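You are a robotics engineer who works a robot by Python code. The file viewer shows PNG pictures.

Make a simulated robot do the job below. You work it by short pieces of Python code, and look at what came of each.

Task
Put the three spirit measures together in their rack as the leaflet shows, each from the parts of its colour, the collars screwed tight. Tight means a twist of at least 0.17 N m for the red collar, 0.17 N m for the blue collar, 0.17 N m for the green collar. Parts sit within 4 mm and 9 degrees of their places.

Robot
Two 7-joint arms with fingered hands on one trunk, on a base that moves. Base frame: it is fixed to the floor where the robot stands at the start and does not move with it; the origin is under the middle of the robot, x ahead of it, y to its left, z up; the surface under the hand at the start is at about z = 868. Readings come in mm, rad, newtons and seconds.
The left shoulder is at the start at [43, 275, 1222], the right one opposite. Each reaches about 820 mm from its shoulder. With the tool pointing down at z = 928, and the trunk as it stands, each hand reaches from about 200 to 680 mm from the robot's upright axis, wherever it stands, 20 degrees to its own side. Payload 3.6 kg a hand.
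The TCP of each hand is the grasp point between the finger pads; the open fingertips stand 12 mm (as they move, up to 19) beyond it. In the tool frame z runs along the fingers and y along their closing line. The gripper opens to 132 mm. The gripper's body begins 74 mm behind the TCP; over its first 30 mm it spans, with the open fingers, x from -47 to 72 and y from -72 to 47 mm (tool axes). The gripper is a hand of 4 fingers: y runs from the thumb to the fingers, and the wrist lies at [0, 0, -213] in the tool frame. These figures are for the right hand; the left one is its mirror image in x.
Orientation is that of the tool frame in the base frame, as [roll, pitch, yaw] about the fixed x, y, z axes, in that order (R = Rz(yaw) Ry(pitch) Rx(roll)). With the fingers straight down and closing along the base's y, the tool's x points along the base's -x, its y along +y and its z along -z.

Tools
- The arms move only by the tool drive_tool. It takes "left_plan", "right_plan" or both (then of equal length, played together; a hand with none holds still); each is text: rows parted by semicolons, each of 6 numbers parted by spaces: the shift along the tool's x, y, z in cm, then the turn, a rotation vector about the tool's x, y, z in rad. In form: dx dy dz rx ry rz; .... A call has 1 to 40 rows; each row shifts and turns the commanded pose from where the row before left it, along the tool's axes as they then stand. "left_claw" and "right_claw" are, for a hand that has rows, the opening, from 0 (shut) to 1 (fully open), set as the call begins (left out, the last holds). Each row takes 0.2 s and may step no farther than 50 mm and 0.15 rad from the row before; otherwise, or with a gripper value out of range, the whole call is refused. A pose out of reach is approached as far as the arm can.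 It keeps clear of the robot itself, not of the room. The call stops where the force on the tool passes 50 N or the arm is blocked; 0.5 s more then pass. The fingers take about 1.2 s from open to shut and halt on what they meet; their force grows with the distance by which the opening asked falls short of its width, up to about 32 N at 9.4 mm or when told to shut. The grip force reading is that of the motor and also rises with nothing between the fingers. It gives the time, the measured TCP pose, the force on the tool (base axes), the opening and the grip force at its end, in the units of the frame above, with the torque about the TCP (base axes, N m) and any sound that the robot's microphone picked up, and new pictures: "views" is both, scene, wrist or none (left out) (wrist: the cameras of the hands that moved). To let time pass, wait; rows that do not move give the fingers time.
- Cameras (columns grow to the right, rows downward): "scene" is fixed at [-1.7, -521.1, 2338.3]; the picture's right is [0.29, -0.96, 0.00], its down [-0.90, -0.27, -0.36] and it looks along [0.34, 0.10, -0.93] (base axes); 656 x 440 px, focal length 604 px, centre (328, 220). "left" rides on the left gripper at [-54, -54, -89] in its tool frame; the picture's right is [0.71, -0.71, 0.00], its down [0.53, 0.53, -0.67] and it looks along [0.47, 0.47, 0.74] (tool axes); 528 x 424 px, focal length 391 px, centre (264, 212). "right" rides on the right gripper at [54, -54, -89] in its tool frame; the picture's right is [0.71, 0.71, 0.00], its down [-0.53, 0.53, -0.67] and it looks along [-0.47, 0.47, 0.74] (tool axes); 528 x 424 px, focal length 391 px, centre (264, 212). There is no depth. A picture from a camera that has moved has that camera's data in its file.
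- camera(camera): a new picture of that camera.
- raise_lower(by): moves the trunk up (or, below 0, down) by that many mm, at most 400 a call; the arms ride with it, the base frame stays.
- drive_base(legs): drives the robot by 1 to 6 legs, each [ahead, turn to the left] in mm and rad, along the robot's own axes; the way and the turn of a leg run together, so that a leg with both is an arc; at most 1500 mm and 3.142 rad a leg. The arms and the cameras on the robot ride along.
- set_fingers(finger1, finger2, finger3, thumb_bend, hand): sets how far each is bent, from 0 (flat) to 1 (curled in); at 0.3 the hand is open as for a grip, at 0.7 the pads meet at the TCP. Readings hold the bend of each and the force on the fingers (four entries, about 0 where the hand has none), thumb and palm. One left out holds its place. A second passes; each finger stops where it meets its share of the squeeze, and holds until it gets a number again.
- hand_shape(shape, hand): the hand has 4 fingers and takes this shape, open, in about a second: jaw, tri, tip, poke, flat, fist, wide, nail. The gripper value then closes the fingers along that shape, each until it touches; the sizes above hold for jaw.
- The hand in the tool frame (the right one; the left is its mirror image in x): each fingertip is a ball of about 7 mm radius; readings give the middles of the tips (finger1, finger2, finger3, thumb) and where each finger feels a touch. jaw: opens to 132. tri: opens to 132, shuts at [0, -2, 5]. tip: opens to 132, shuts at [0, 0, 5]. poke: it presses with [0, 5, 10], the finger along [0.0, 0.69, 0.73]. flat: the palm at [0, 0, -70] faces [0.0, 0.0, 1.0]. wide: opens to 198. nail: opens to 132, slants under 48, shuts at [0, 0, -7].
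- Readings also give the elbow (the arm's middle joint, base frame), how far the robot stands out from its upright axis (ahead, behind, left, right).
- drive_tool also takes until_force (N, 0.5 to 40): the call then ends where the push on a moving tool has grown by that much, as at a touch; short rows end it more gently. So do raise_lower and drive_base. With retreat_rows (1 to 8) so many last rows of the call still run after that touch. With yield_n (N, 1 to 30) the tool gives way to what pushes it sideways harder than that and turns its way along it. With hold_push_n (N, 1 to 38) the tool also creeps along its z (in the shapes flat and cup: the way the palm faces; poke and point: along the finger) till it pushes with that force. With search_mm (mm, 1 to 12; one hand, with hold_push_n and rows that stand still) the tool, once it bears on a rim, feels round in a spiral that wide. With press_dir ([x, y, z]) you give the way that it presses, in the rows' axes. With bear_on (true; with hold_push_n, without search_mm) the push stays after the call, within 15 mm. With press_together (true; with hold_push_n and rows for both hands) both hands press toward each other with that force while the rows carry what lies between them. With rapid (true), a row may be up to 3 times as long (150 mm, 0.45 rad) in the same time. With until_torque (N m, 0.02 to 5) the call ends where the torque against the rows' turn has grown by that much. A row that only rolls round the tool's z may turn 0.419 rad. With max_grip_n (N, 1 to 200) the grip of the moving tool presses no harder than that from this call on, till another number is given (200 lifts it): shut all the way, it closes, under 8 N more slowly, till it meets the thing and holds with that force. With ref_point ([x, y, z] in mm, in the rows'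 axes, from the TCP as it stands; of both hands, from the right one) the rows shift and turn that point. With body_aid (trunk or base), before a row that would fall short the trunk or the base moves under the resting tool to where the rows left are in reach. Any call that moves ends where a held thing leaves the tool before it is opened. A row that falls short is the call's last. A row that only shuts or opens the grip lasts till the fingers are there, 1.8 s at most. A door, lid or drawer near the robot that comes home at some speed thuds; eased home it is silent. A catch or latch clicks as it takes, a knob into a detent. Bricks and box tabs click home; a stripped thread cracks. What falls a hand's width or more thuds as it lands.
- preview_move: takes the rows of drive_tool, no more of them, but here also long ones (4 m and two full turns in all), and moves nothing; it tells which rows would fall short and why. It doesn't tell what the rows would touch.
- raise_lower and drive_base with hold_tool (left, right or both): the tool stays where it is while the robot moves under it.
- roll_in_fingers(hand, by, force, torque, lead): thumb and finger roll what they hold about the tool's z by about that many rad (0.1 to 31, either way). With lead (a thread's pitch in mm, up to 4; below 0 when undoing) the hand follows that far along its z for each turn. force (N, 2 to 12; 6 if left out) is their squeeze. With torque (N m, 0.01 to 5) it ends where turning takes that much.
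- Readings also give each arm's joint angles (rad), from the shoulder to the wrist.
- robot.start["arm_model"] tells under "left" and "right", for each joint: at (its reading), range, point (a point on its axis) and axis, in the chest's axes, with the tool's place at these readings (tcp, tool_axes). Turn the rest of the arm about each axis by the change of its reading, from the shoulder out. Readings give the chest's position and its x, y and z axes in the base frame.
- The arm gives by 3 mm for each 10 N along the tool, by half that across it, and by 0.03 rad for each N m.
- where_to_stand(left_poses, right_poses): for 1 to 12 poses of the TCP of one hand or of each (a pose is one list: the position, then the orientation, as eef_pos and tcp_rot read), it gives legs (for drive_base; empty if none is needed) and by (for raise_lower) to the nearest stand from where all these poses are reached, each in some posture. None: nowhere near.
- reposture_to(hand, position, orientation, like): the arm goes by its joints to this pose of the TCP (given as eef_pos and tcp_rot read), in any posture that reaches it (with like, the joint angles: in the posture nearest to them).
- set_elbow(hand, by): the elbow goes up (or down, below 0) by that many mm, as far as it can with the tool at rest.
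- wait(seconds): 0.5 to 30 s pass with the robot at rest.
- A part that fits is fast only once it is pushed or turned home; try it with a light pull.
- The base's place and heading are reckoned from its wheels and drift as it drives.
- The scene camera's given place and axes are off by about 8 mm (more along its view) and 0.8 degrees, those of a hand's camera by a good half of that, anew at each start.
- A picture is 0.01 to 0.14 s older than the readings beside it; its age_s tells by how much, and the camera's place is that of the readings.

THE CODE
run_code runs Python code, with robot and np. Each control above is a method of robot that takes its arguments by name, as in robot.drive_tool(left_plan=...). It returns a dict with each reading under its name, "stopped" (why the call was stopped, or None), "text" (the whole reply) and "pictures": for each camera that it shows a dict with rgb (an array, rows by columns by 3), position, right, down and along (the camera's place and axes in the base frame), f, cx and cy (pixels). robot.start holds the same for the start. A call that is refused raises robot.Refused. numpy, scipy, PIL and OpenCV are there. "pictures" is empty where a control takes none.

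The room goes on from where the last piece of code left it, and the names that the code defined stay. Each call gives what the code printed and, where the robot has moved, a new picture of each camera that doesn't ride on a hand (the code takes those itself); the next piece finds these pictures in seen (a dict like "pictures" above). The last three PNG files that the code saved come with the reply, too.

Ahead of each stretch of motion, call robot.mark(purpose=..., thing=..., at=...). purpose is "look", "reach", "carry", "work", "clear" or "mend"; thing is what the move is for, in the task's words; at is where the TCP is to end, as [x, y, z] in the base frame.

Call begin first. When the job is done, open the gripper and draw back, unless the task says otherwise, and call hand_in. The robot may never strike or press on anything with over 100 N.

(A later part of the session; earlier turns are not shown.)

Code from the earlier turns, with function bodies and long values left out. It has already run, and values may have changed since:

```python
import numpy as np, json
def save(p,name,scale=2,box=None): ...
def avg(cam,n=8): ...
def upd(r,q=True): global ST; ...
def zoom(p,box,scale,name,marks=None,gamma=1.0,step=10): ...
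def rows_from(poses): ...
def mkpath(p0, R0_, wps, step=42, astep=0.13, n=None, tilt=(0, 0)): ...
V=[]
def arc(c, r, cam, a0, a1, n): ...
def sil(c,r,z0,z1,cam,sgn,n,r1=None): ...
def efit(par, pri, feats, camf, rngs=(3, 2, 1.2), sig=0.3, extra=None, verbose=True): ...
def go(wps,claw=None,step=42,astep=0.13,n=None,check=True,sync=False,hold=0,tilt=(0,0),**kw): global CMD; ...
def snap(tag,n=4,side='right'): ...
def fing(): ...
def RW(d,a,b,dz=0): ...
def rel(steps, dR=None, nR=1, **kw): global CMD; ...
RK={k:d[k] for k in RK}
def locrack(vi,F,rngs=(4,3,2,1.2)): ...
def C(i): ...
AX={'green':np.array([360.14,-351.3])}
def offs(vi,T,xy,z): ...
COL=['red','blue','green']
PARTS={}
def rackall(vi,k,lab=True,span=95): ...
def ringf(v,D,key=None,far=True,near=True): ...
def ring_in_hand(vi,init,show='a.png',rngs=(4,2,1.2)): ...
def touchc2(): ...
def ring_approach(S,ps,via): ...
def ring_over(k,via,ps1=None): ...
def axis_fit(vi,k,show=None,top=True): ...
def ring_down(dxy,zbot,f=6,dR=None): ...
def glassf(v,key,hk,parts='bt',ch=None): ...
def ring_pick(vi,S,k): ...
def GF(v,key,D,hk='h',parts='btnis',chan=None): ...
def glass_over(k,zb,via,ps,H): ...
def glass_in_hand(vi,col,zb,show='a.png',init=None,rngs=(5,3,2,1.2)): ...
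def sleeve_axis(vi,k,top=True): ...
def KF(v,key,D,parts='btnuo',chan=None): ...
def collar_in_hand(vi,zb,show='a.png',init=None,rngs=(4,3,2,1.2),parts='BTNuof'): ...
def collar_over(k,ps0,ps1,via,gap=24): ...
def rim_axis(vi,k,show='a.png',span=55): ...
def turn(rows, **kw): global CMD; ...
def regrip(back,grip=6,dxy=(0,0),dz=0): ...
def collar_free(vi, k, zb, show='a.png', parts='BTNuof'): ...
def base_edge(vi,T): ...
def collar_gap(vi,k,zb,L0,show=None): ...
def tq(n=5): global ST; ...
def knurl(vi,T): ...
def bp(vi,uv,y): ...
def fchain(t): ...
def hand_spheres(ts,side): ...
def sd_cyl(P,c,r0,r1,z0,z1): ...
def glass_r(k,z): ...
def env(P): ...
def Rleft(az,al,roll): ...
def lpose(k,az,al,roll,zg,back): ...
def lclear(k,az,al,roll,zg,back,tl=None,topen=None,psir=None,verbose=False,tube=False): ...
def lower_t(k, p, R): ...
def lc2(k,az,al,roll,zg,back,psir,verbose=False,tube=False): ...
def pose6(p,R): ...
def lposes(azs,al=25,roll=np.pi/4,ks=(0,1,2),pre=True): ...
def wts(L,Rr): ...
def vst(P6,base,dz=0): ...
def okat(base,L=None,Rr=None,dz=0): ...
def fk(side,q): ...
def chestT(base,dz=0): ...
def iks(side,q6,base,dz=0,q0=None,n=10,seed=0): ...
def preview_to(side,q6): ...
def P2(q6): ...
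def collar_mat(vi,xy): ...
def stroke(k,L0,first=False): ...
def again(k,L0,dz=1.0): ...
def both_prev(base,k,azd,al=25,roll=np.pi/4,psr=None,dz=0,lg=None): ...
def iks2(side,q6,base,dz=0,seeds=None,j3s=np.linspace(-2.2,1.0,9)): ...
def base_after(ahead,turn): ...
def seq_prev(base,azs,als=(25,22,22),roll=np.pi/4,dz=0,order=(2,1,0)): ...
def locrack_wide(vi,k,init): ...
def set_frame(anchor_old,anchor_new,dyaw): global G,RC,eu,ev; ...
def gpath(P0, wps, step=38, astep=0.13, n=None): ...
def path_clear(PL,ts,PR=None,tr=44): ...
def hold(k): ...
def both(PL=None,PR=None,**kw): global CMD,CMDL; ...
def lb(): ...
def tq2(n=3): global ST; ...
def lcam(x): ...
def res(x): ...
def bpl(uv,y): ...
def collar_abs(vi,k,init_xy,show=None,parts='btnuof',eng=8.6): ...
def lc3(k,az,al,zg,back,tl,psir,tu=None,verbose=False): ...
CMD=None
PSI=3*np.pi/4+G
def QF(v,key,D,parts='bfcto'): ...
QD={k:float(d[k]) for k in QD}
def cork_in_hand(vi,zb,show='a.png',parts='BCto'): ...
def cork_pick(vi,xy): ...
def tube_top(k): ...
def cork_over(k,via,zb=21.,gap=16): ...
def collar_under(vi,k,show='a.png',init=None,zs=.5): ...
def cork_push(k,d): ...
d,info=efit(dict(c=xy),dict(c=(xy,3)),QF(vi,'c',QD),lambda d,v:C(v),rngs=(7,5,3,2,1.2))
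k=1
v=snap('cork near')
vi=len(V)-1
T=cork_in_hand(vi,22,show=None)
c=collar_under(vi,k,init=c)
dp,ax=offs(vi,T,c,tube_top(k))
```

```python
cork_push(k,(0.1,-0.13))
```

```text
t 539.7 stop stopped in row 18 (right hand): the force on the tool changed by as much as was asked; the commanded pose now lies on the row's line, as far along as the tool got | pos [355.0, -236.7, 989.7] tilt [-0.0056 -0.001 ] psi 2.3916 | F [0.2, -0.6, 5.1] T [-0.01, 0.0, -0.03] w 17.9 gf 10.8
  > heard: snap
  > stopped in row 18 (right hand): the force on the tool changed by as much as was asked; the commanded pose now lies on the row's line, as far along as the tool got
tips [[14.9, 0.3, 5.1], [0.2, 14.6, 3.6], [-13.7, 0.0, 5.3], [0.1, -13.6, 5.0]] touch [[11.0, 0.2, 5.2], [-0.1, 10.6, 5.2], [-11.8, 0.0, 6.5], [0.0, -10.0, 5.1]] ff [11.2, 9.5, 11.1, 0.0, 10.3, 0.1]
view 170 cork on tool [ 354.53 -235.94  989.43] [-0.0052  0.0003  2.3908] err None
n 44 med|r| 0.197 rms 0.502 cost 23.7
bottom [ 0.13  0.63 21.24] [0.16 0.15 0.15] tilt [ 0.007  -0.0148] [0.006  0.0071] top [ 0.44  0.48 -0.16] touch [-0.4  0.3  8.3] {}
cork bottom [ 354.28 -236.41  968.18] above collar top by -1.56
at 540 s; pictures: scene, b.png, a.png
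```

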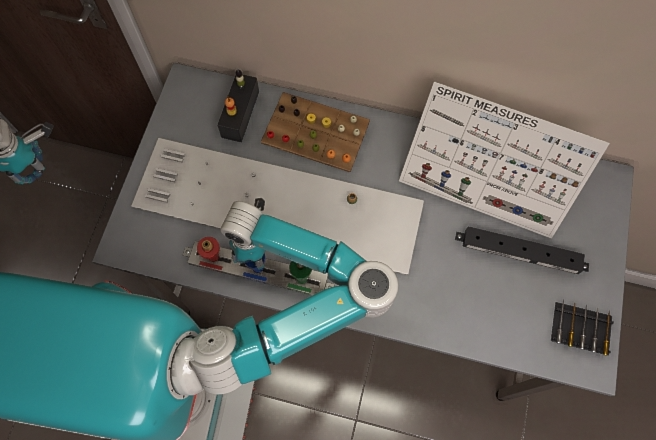

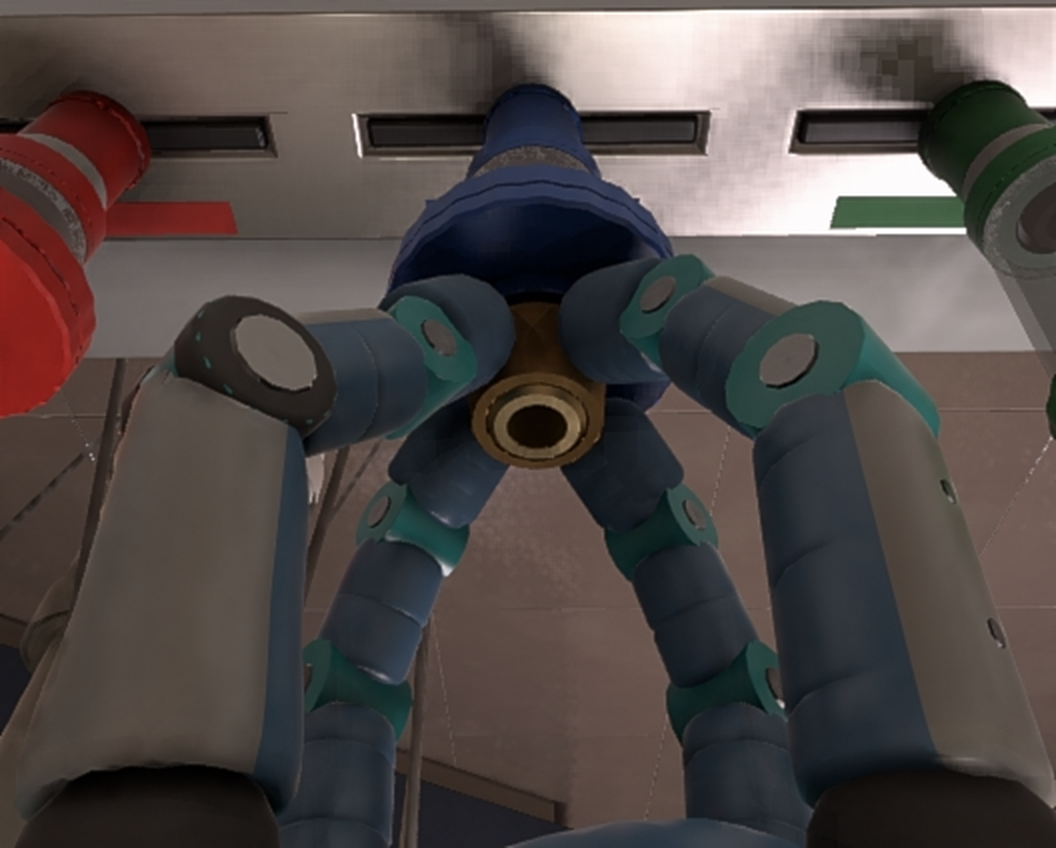

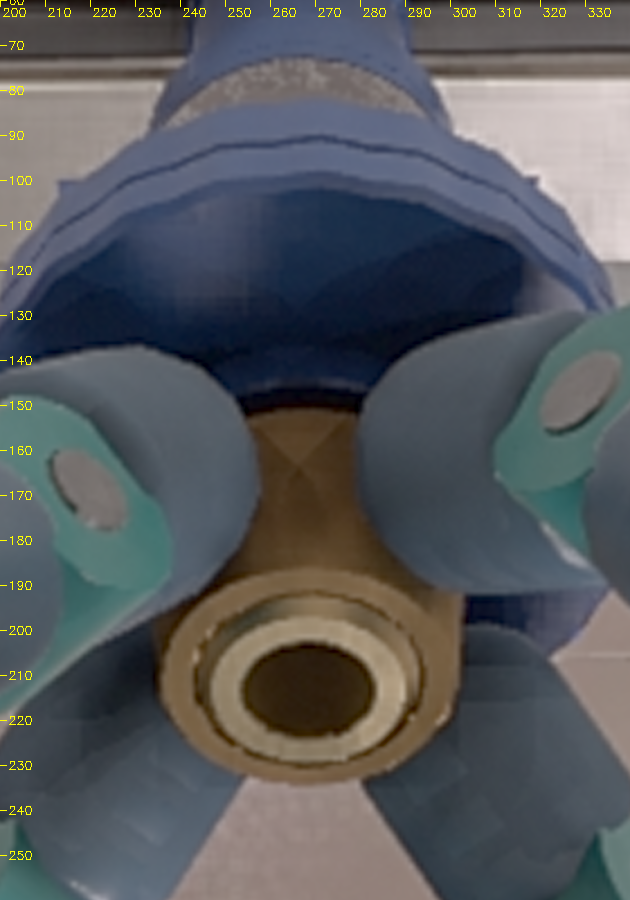

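```python
robot.mark(purpose='clear',thing='blue cork',at=[354,-236,1020])
r=rel([(0,0,0)],claw=0.38); fing()
x0,y0=CMD[0][:2]
bx,by=PARTS['cork green']+np.array([0,1.0])
robot.mark(purpose='reach',thing='green cork',at=[bx,by,886])
r=go([(x0,y0,1018,PSI),(x0+48,y0-14,1024,PSI),(bx-48,by+40,980,PSI),(bx,by,928,PSI)],claw=0.38,step=36)
print(r['stopped'],r.get('heard'))
v=snap('green cork hover'); vi=len(V)-1; save(v,'b.png',2)
xy=np.array([bx,by])
d,info=efit(dict(c=xy),dict(c=(xy,3)),QF(vi,'c',QD),lambda d,v:C(v),rngs=(7,5,3,2,1.2))
print(d)
zoom(v,(180,60,360,260),4.5,'a.png',info['marks'][vi] if vi in info['marks'] else None,0.6)
```

```text
t 542.1 stop None | pos [355.2, -236.8, 989.2] tilt [-0.0036 -0.001 ] psi 2.3916 | F [0.2, 0.4, 0.0] T [-0.02, 0.0, 0.02] w 49.3 gf 0.1
  > right_mean force: [0.05, -0.11, 1.04]
tips [[32.5, 0.9, 5.1], [-0.3, 30.9, 5.5], [-32.1, 1.3, 5.4], [-0.7, -31.9, 4.8]] touch None ff [0.0, 0.0, 0.0, 0.1, 0.0, 0.1]
t 545.0 stop None | pos [608.1, -410.6, 926.9] tilt [-0.0036 -0.003 ] psi 2.3916 | F [0.2, 0.0, -0.2] T [-0.01, 0.03, 0.0] w 49.6 gf 0.1
None None
view 171 green cork hover tool [ 608.08 -410.01  927.1 ] [-0.0035 -0.0033  2.392 ] err [ 2.09  1.84 -0.9 ]
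n 77 med|r| 0.084 rms 0.143 cost 8.2
{'c': array([ 605.63012496, -410.1536417 ])}
at 545 s; pictures: scene, b.png, a.png
```

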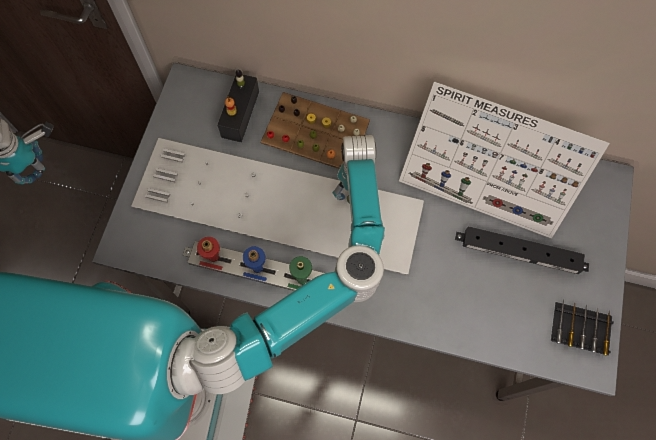

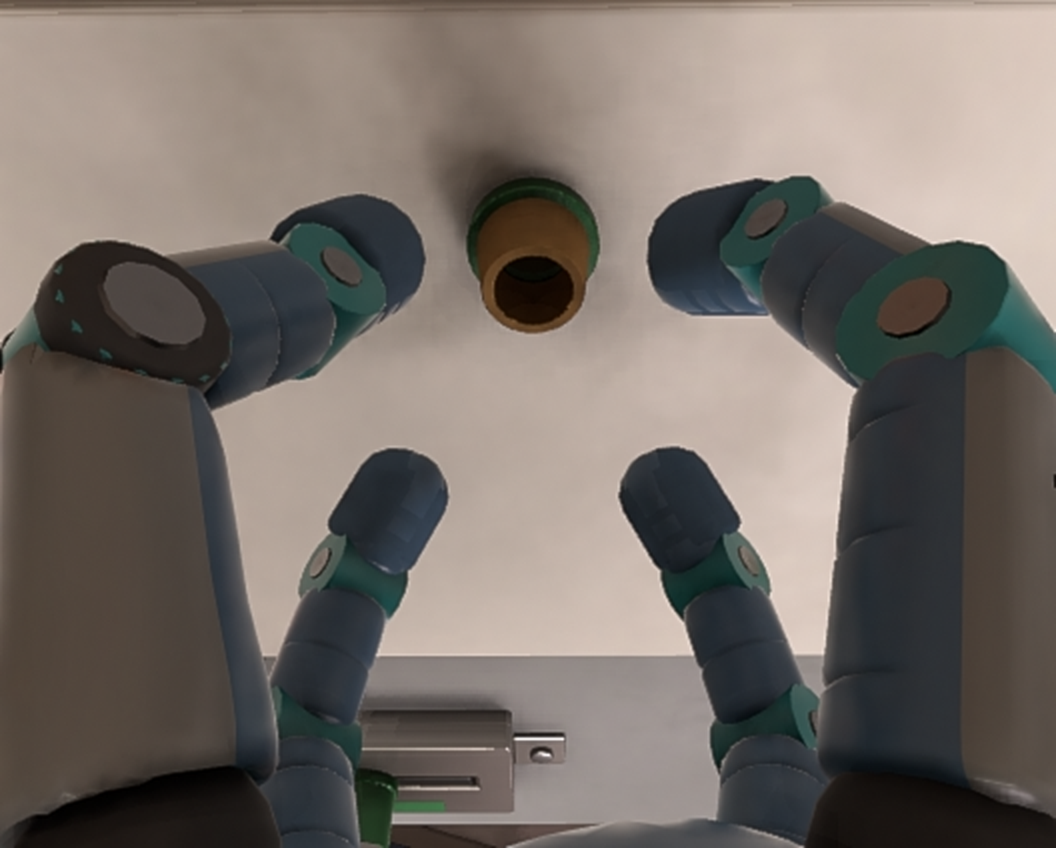

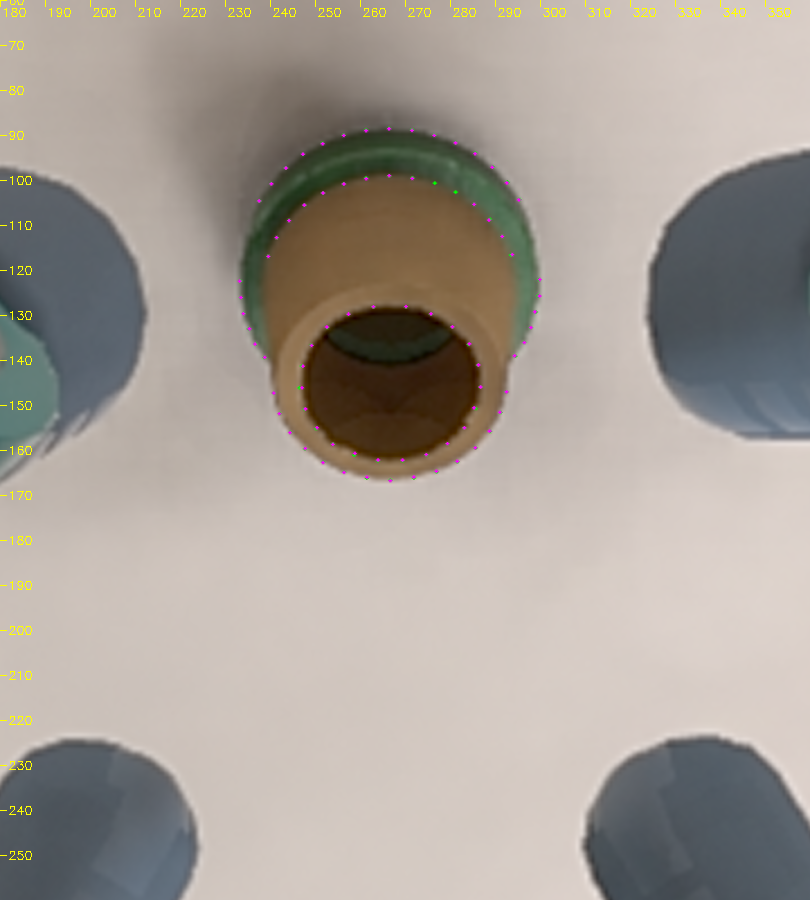

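```python
T=cork_pick(vi,d['c']); print(T)
```

```text
t 545.9 stop None | pos [605.9, -410.4, 886.8] tilt [-0.0036 -0.001 ] psi 2.3916 | F [0.0, 0.2, -0.2] T [0.01, 0.03, 0.03] w 37.0 gf 0.0
t 547.2 stop None | pos [605.8, -411.3, 887.8] tilt [-0.0036 -0.001 ] psi 2.3916 | F [-0.5, 0.5, 0.5] T [0.0, -0.03, 0.0] w 15.3 gf 8.0
  > right_mean force: [-0.01, 0.06, 0.21]
tips [[14.6, 0.8, 5.5], [0.2, 16.4, 6.0], [-15.3, -0.2, 5.5], [-0.1, -14.9, 5.1]] touch [[11.2, 0.1, 6.0], [-0.3, 10.4, 6.0], [-10.9, 0.2, 5.9], [0.7, -9.2, 6.5]] ff [4.5, 4.7, 4.5, 0.0, 4.5, 0.0]
view 172 cork grip tool [ 606.36 -411.25  887.29] [-0.0028 -0.0005  2.3925] err [ 1.45 -0.3   0.79]
n 53 med|r| 0.112 rms 0.236 cost 11.4
bottom [-0.37  0.78 22.62] [0.11 0.1  0.12] tilt [ 0.0034 -0.0164] [0.0052 0.005 ] top [-0.02  0.71  1.21] touch [0.15 0.6  8.9 ] {}
(array([-0.37199045,  0.77854758, 22.62150902]), array([[-0.99986558,  0.00002792,  0.01639565],
       [-0.00002792,  0.9999942 , -0.00340606],
       [-0.01639565, -0.00340606, -0.99985978]]))
at 547 s; pictures: scene, b.png, a.png
```

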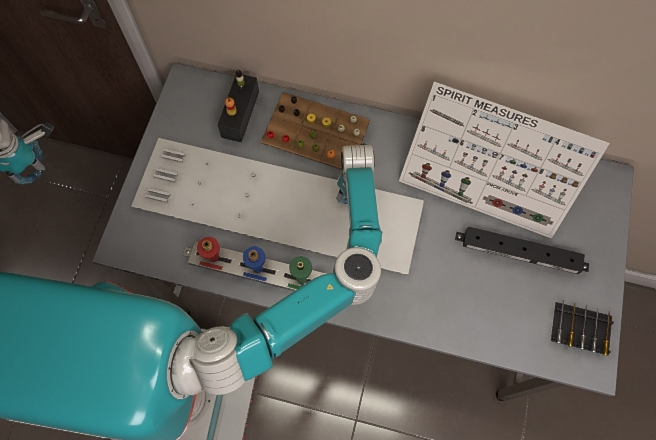

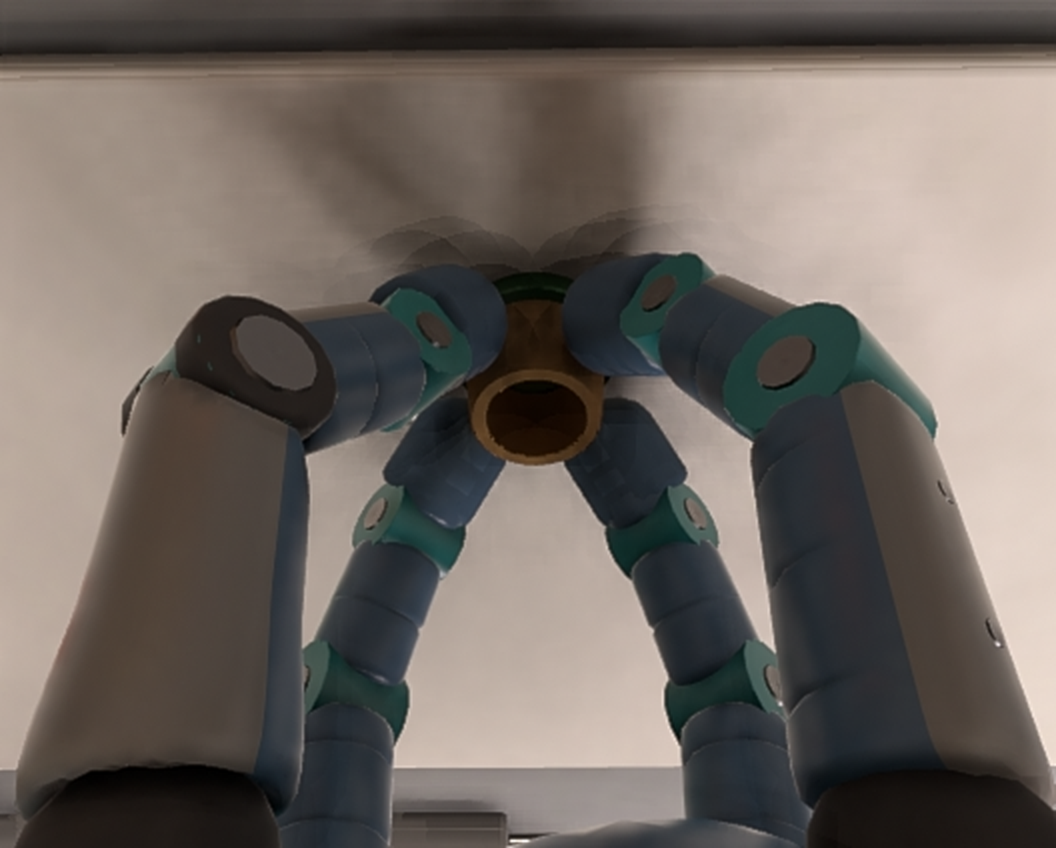

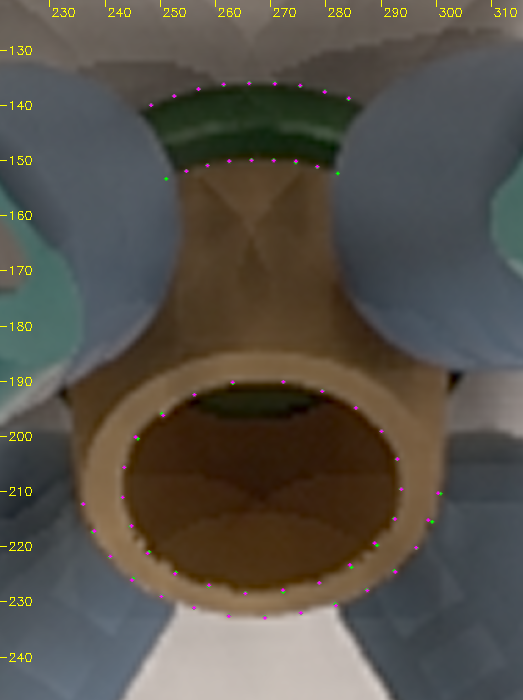

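```python
k=2
vi=cork_over(k,[(548,-396,998),(448,-368,1050)],zb=22.4)
T=cork_in_hand(vi,22.4,show=None); c=collar_under(vi,k); dp,ax=offs(vi,T,c,tube_top(k)); print(dp)
```

```text
t 549.9 stop None | pos [358.0, -352.1, 1047.9] tilt [0.0016 0.002 ] psi 2.3926 | F [0.1, 0.2, 0.0] T [0.01, -0.01, -0.02] w 16.8 gf 8.3
tips [[15.0, -0.1, 5.2], [-0.5, 15.7, 5.5], [-13.0, 0.0, 5.1], [0.6, -14.6, 4.4]] touch [[11.0, -0.1, 4.8], [0.2, 10.7, 6.2], [-10.0, -0.2, 5.1], [-0.2, -9.4, 4.9]] ff [6.8, 8.1, 8.1, 0.1, 8.3, 0.1]
[0.979, 1.775, -0.822, 2.36, -1.316, 1.482, 0.18]
view 173 cork over tool [ 357.2  -351.94 1048.18] [0.0021 0.0008 2.393 ] err [-1.56 -0.52  1.74]
n 53 med|r| 0.163 rms 0.255 cost 14.3
bottom [ 0.44  0.59 21.62] [0.11 0.11 0.12] tilt [0.0011 0.0041] [0.0052 0.0051] top [0.36 0.57 0.2 ] touch [0.5  0.65 8.05] {}
collar [ 357.22 -352.46] dz 0.81 inliers 59 [24, 27, 4, 6, 6]
part bottom [ 357.11 -352.72 1026.56] axis [-0.0015  0.0056  1.    ] target [ 357.22 -352.46]
[  0.1070386    0.25742429 -18.52831619]
at 550 s; pictures: scene, b.png, a.png
```

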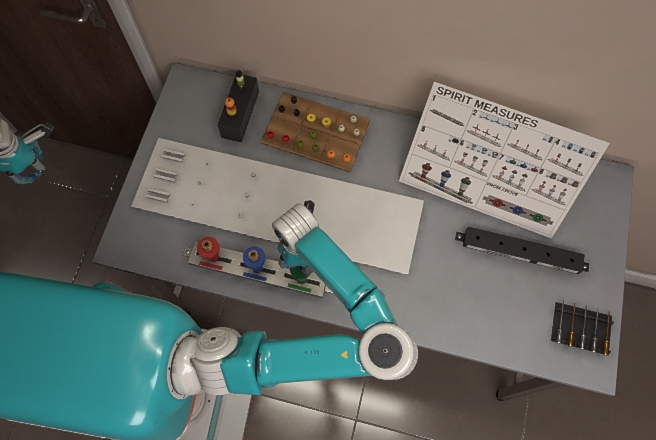

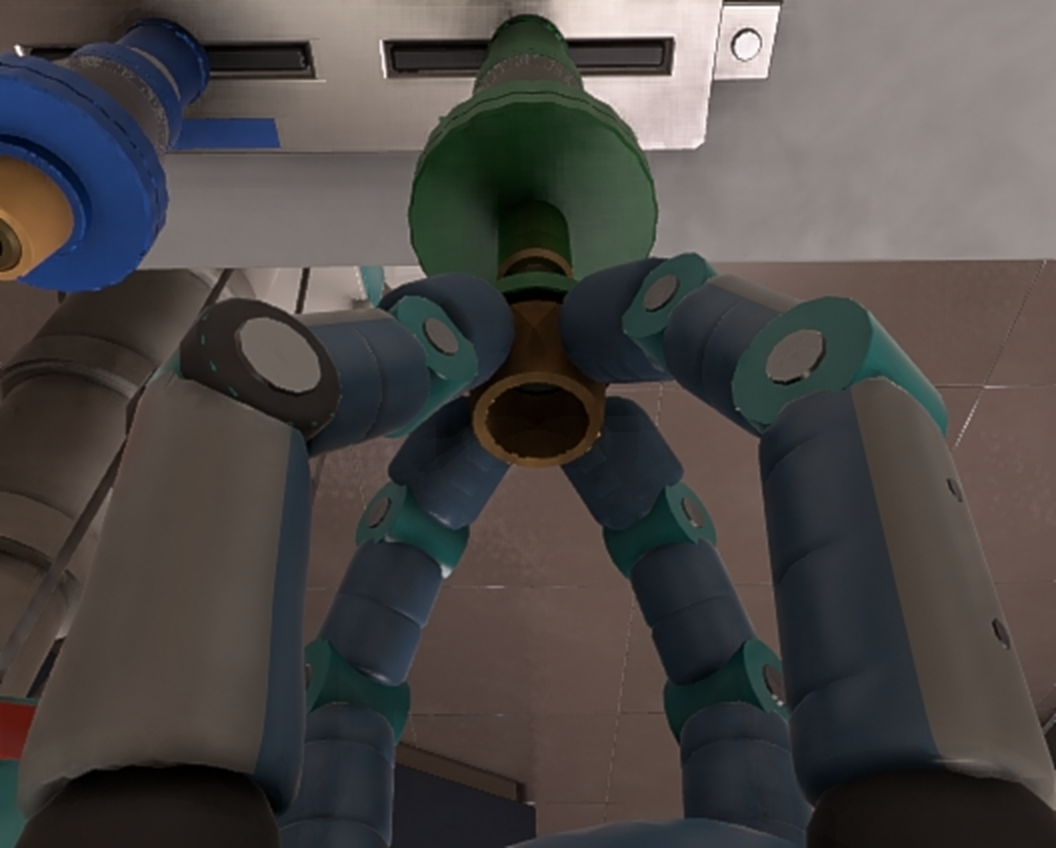

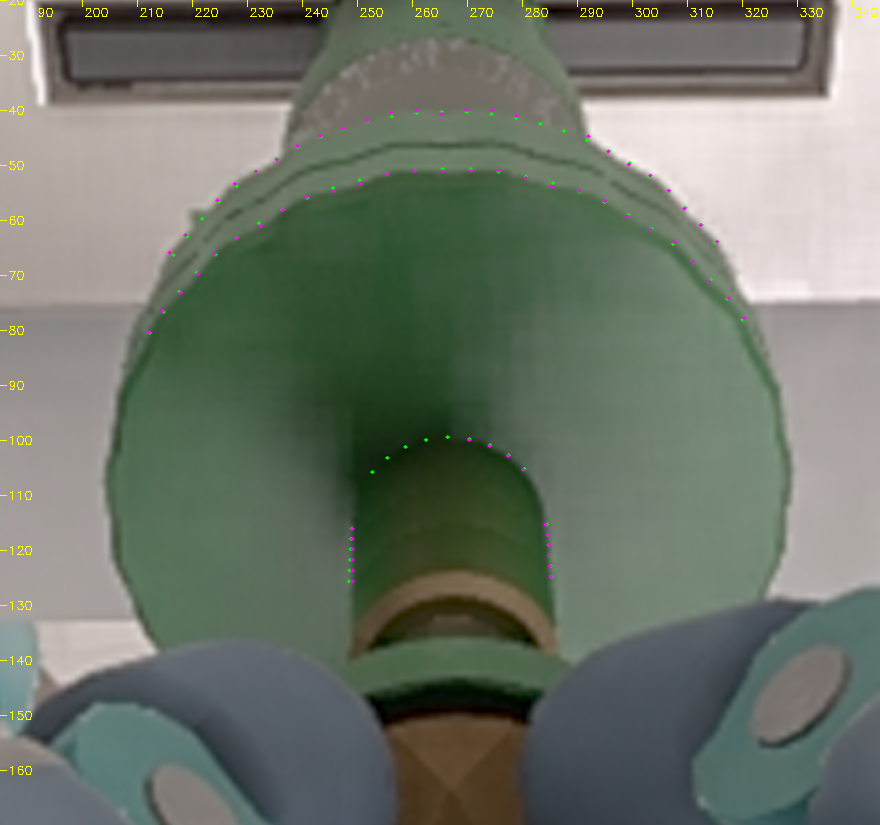

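```python
rel([(0.05,0.1,-8),(0.0,0.05,-6.2)])
v=snap('cork near'); vi=len(V)-1; save(v,'b.png',2)
T=cork_in_hand(vi,21.8,show=None); c=collar_under(vi,k,init=c); dp,ax=offs(vi,T,c,tube_top(k)); print(dp)
```

```text
t 550.6 stop None | pos [355.8, -350.3, 1033.0] tilt [0.0036 0.    ] psi 2.3926 | F [0.4, -1.1, -0.3] T [0.02, 0.0, -0.02] w 17.0 gf 8.0
view 174 cork near tool [ 355.44 -349.61 1033.02] [ 0.0042 -0.0008  2.3921] err [-3.37  1.66  0.79]
n 53 med|r| 0.161 rms 0.257 cost 14.7
bottom [ 0.39  0.59 21.69] [0.12 0.11 0.13] tilt [0.0027 0.008 ] [0.0053 0.0054] top [0.22 0.53 0.28] touch [1.1  0.05 8.2 ] {}
collar [ 356.29 -350.35] dz -0.17 inliers 55 [25, 27, 3, 5, 5]
part bottom [ 355.25 -350.37 1011.34] axis [-0.0005  0.0099  1.    ] target [ 356.29 -350.35]
[ 1.04317649  0.01570853 -3.30577676]
at 551 s; pictures: scene, b.png, a.png
```

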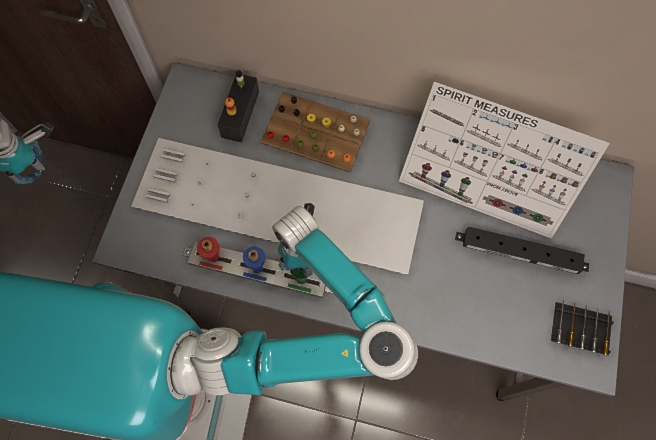

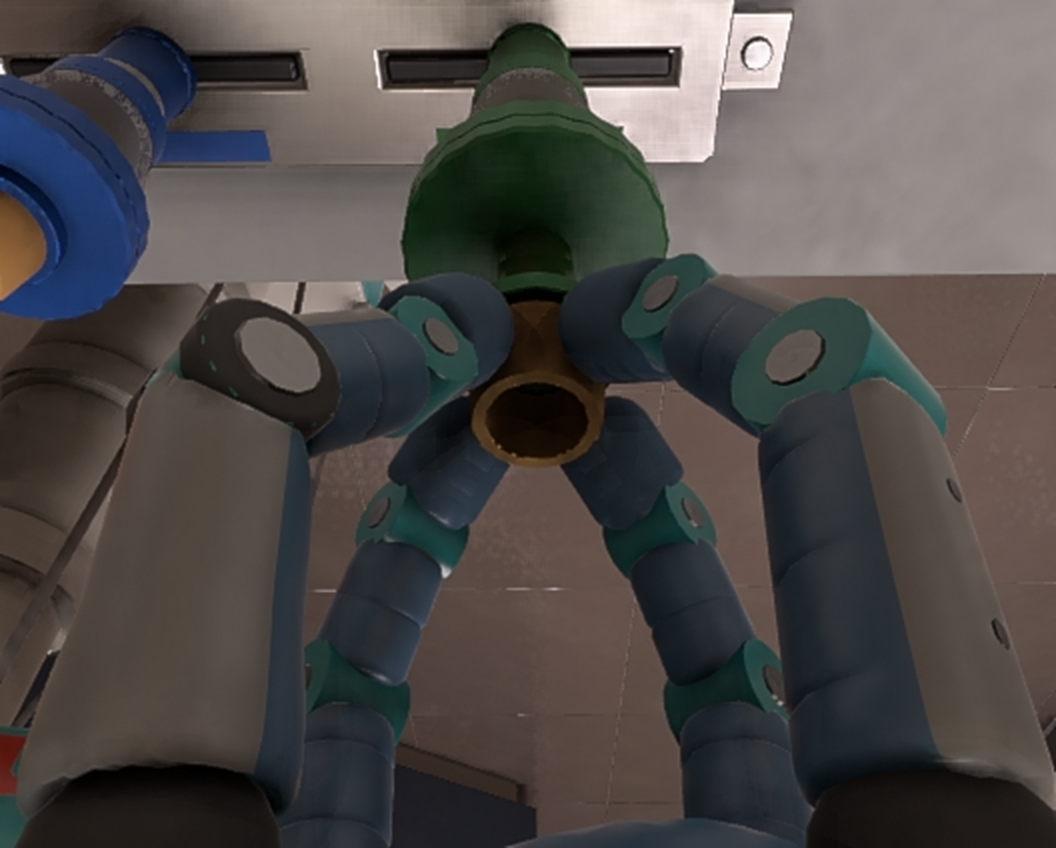

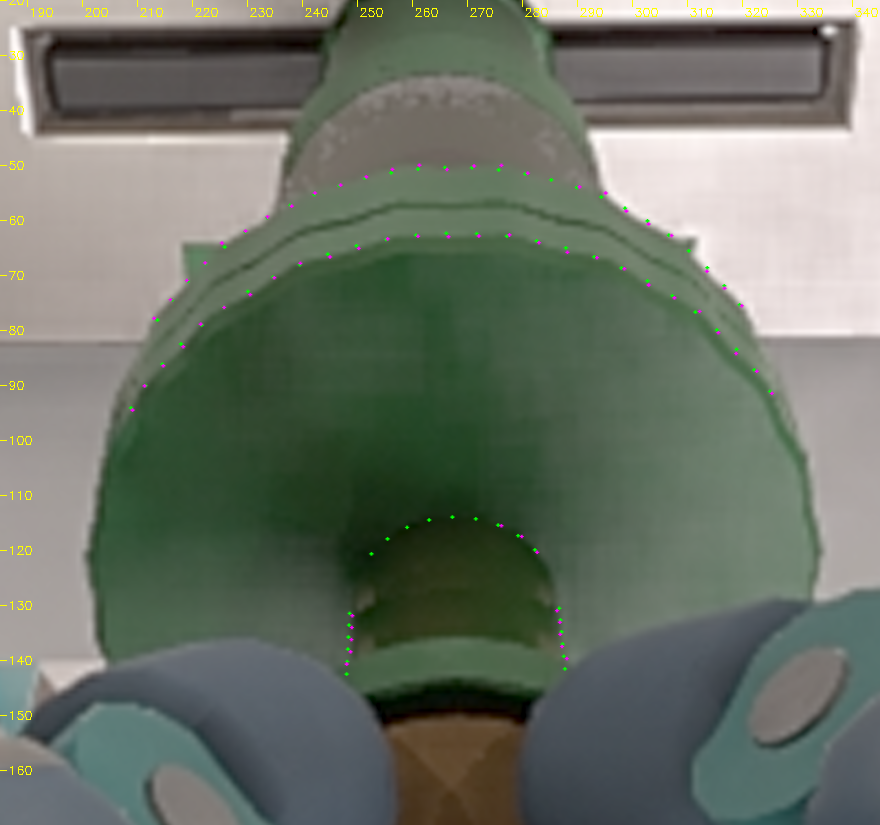

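```python
cork_push(k,(0.75,0.0))
```

```text
t 554.9 stop stopped in row 18 (right hand): the force on the tool changed by as much as was asked; the commanded pose now lies on the row's line, as far along as the tool got | pos [360.5, -350.0, 1005.7] tilt [0.0016 0.002 ] psi 2.3926 | F [0.2, 0.1, 3.0] T [0.02, 0.05, 0.01] w 17.0 gf 10.6
  > heard: snap
  > stopped in row 18 (right hand): the force on the tool changed by as much as was asked; the commanded pose now lies on the row's line, as far along as the tool got
tips [[15.0, 0.2, 4.4], [-0.5, 15.7, 5.5], [-13.9, -0.8, 5.5], [0.6, -14.6, 4.4]] touch [[11.3, 0.8, 5.1], [-0.6, 11.3, 6.1], [-9.8, -0.3, 5.2], [0.5, -10.0, 5.1]] ff [10.1, 10.4, 11.4, 0.0, 11.5, 0.0]
view 175 cork on tool [ 360.51 -349.98 1006.81] [0.0033 0.0006 2.3919] err None
n 44 med|r| 0.275 rms 0.459 cost 25.9
bottom [ 0.68  1.13 20.9 ] [0.16 0.16 0.16] tilt [0.0195 0.0119] [0.0069 0.0061] top [ 0.42  0.71 -0.51] touch [0.75 0.65 8.18] {}
cork bottom [ 360.21 -351.33  985.91] above collar top by -1.27
at 555 s; pictures: scene, b.png, a.png
```

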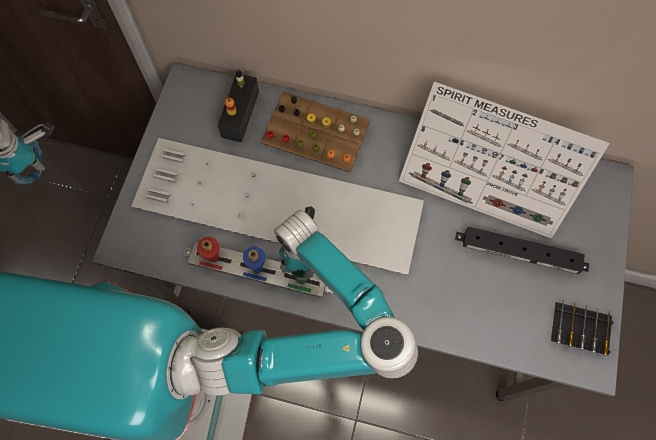

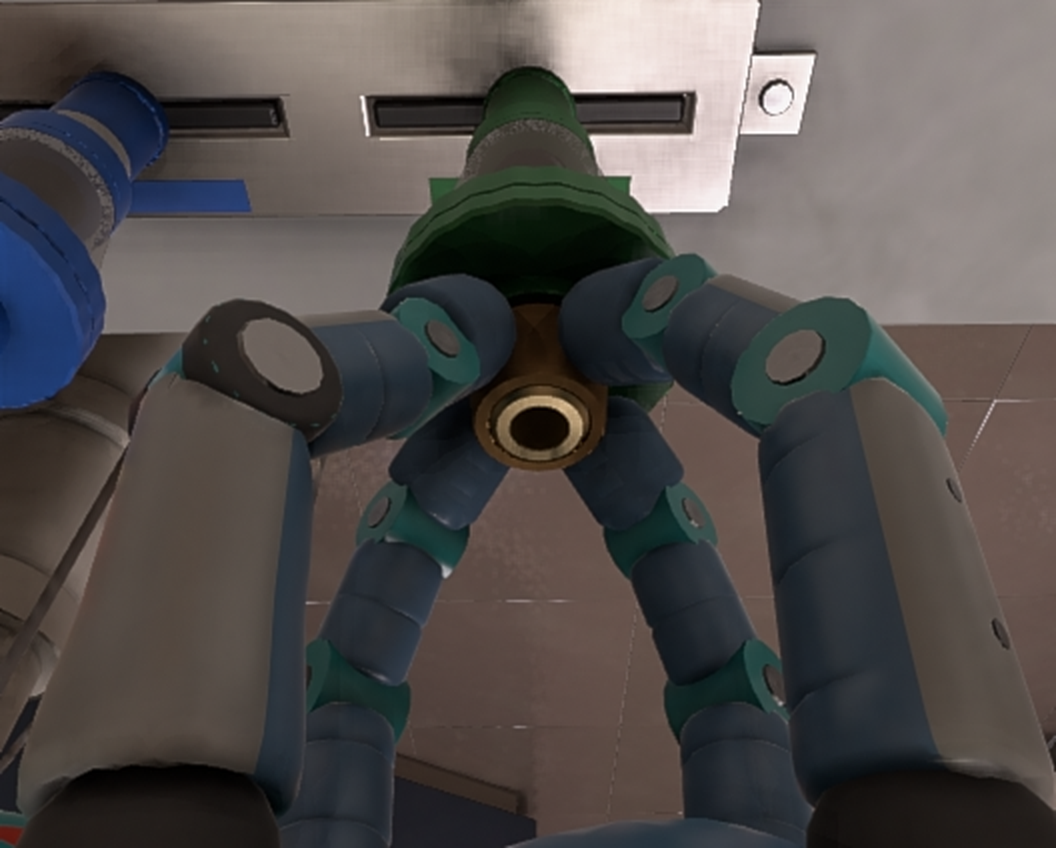

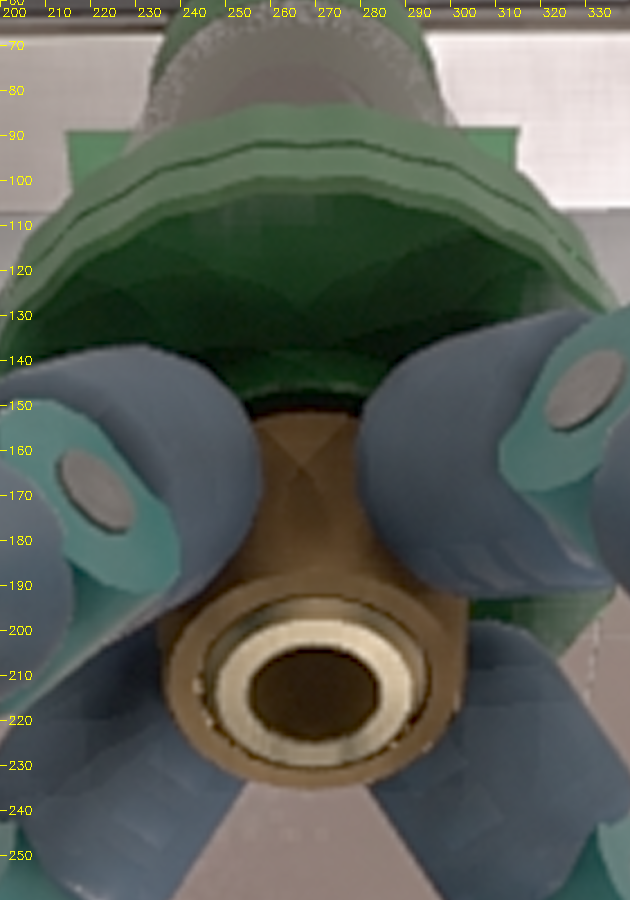

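```python
for vi_,k_ in((165,0),(164,0),(170,1),(169,1),(175,2),(174,2)):
    print('---',COL[k_],vi_)
    try:
        locrack(vi_,rackall(vi_,k_,lab=False))
        c0=C(vi_); zs=877.4
        F=[(0,lambda d,c:arc([*d['c'],873.6],12.77,c,125,235,14),{})]+[(0,lambda d,c,a=a:sil(d['c'],12.05,zs+3,zs+16,c,a,8),{}) for a in(1,-1)]
        d_,info=efit(dict(c=AX[COL[k_]].copy()),dict(c=(AX[COL[k_]],3)),F,lambda d,v:c0,rngs=(5,3,2,1.2))
        print('sleeve foot',d_['c'].round(2),'AX',AX[COL[k_]].round(2),'slot centre',np.round(RW(RK,-k_*RK['P'],0),2))
        if vi_ in(165,170,175): zoom(V[vi_],(170,10,360,110),5,'abc'[k_]+'.png',info['marks'][0],0.6)
    except Exception as e: print('err',repr(e))
```

```text
--- red 165
n 47 med|r| 0.171 rms 0.393 cost 19.2
dv [ 0.48 -0.36 -0.26 -0.11 -0.07  0.05]
n 25 med|r| 0.117 rms 0.296 cost 6.0
sleeve foot [ 349.1  -121.64] AX [ 349.45 -120.96] slot centre [ 349.33 -121.44  873.18]
--- red 164
n 32 med|r| 0.17 rms 0.307 cost 20.0
dv [ 1.54  0.24  2.   -0.33 -0.42 -1.32]
n 23 med|r| 0.206 rms 0.32 cost 7.8
sleeve foot [ 349.37 -121.18] AX [ 349.45 -120.96] slot centre [ 349.33 -121.44  873.18]
--- blue 170
n 62 med|r| 0.232 rms 0.293 cost 24.8
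dv [-0.04 -0.5   0.18 -0.28  0.1  -2.84]
n 24 med|r| 0.173 rms 0.339 cost 9.2
sleeve foot [ 354.06 -236.65] AX [ 353.85 -236.99] slot centre [ 353.66 -236.54  873.18]
--- blue 169
n 42 med|r| 0.158 rms 0.296 cost 15.8
dv [ 0.43 -0.83 -0.02 -0.08  0.02 -1.39]
n 18 med|r| 0.15 rms 0.409 cost 8.0
sleeve foot [ 354.11 -236.52] AX [ 353.85 -236.99] slot centre [ 353.66 -236.54  873.18]
--- green 175
n 32 med|r| 0.226 rms 0.282 cost 15.8
dv [ 0.29 -1.3  -0.1  -0.53  0.05 -1.75]
n 20 med|r| 0.124 rms 0.374 cost 7.0
sleeve foot [ 358.62 -351.53] AX [ 358.47 -351.42] slot centre [ 357.99 -351.65  873.18]
--- green 174
n 32 med|r| 0.217 rms 0.359 cost 23.6
dv [ 1.8  -1.78  1.97 -0.6  -0.47 -1.43]
n 21 med|r| 0.127 rms 0.363 cost 7.6
sleeve foot [ 358.32 -351.52] AX [ 358.47 -351.42] slot centre [ 357.99 -351.65  873.18]
at 555 s; pictures: a.png, b.png, c.png
```

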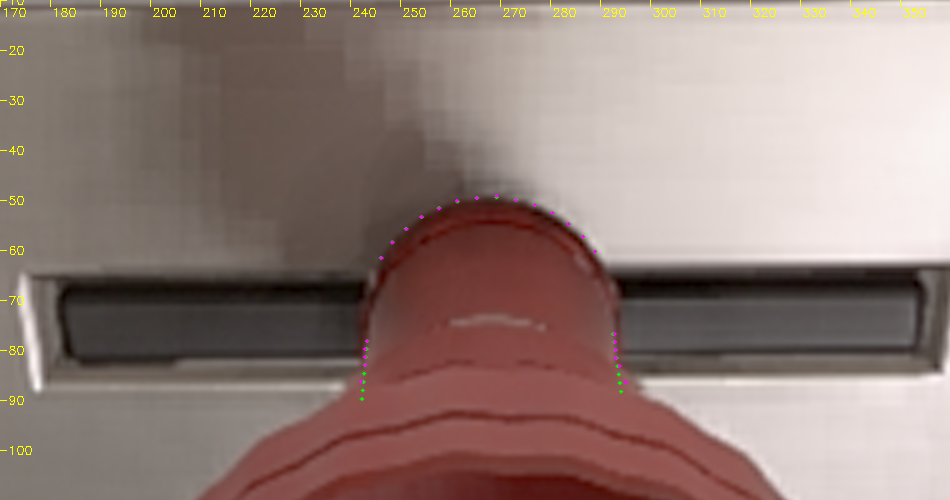

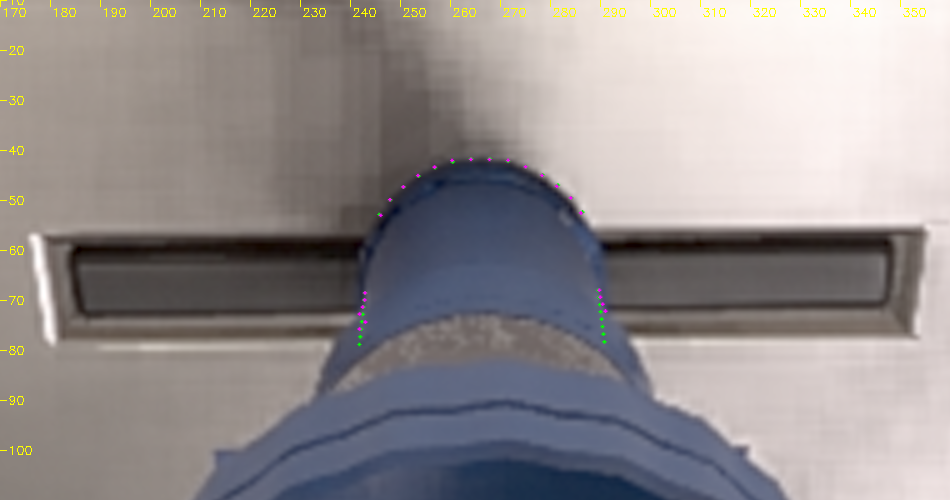

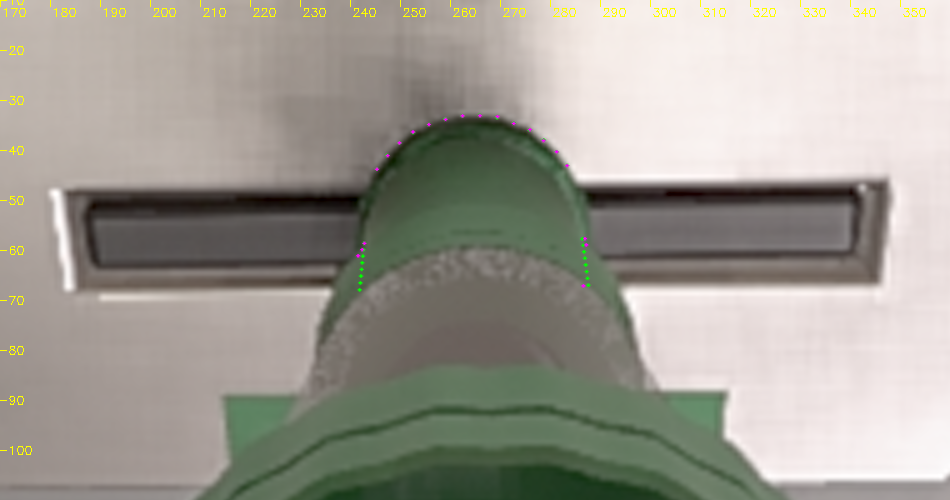

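```python
robot.mark(purpose='clear',thing='green cork',at=[500,-270,1090])
r=rel([(0,0,0)],claw=0.38); fing()
x0,y0=CMD[0][:2]
P=mkpath(CMD[0],CMD[1],[(x0,y0,1038,PSI),(x0+45,y0+18,1068,PSI),(500,-270,1090,PSI)],36,0.13,None,(0,0))
rows=rows_from(P); n=len(rows.split(';'))
lrows='; '.join(['0 0 0 0 0 0']*n)
print(n,robot.preview_move(right_plan=rows)['text'][:80])
r=upd(robot.drive_tool(right_plan=rows,left_plan=lrows,right_claw=1,left_claw=1)); CMD=list(P[-1])
print(r['stopped'],r.get('heard'),r['left_width'],r['right_width'],r['left_shape'],r['left_eef_pos'])
v=snap('final'); save(v,'b.png',2)
p=avg('scene',8); zoom(p,(170,215,350,310),5.5,'a.png',None,0.6)
```

```text
t 556.3 stop None | pos [360.3, -350.1, 1004.4] tilt [0.0016 0.    ] psi 2.3926 | F [0.4, -0.1, -0.3] T [-0.01, 0.03, -0.02] w 49.7 gf 0.0
  > right_mean force: [-0.16, -0.2, 1.61]
tips [[30.5, -0.2, 5.4], [-0.2, 31.3, 5.7], [-31.6, 0.6, 5.8], [-0.5, -31.7, 5.2]] touch None ff [0.1, 0.0, 0.0, 0.0, 0.0, 0.0]
7 every row is in reach
right fingertips at the last pose, as now bent (base frame
t 558.3 stop None | pos [500.5, -268.3, 1091.2] tilt [0.0036 0.    ] psi 2.3926 | F [-0.6, -0.5, 0.6] T [0.04, 0.0, 0.0] w 131.7 gf 0.0
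None None 131.7 131.7 jaw [361.4, 271.6, 1107.3]
view 176 final tool [ 499.7  -268.48 1090.72] [ 0.0043 -0.0006  2.3922] err [-0.3   1.52  0.72]
at 558 s; pictures: scene, b.png, a.png
```

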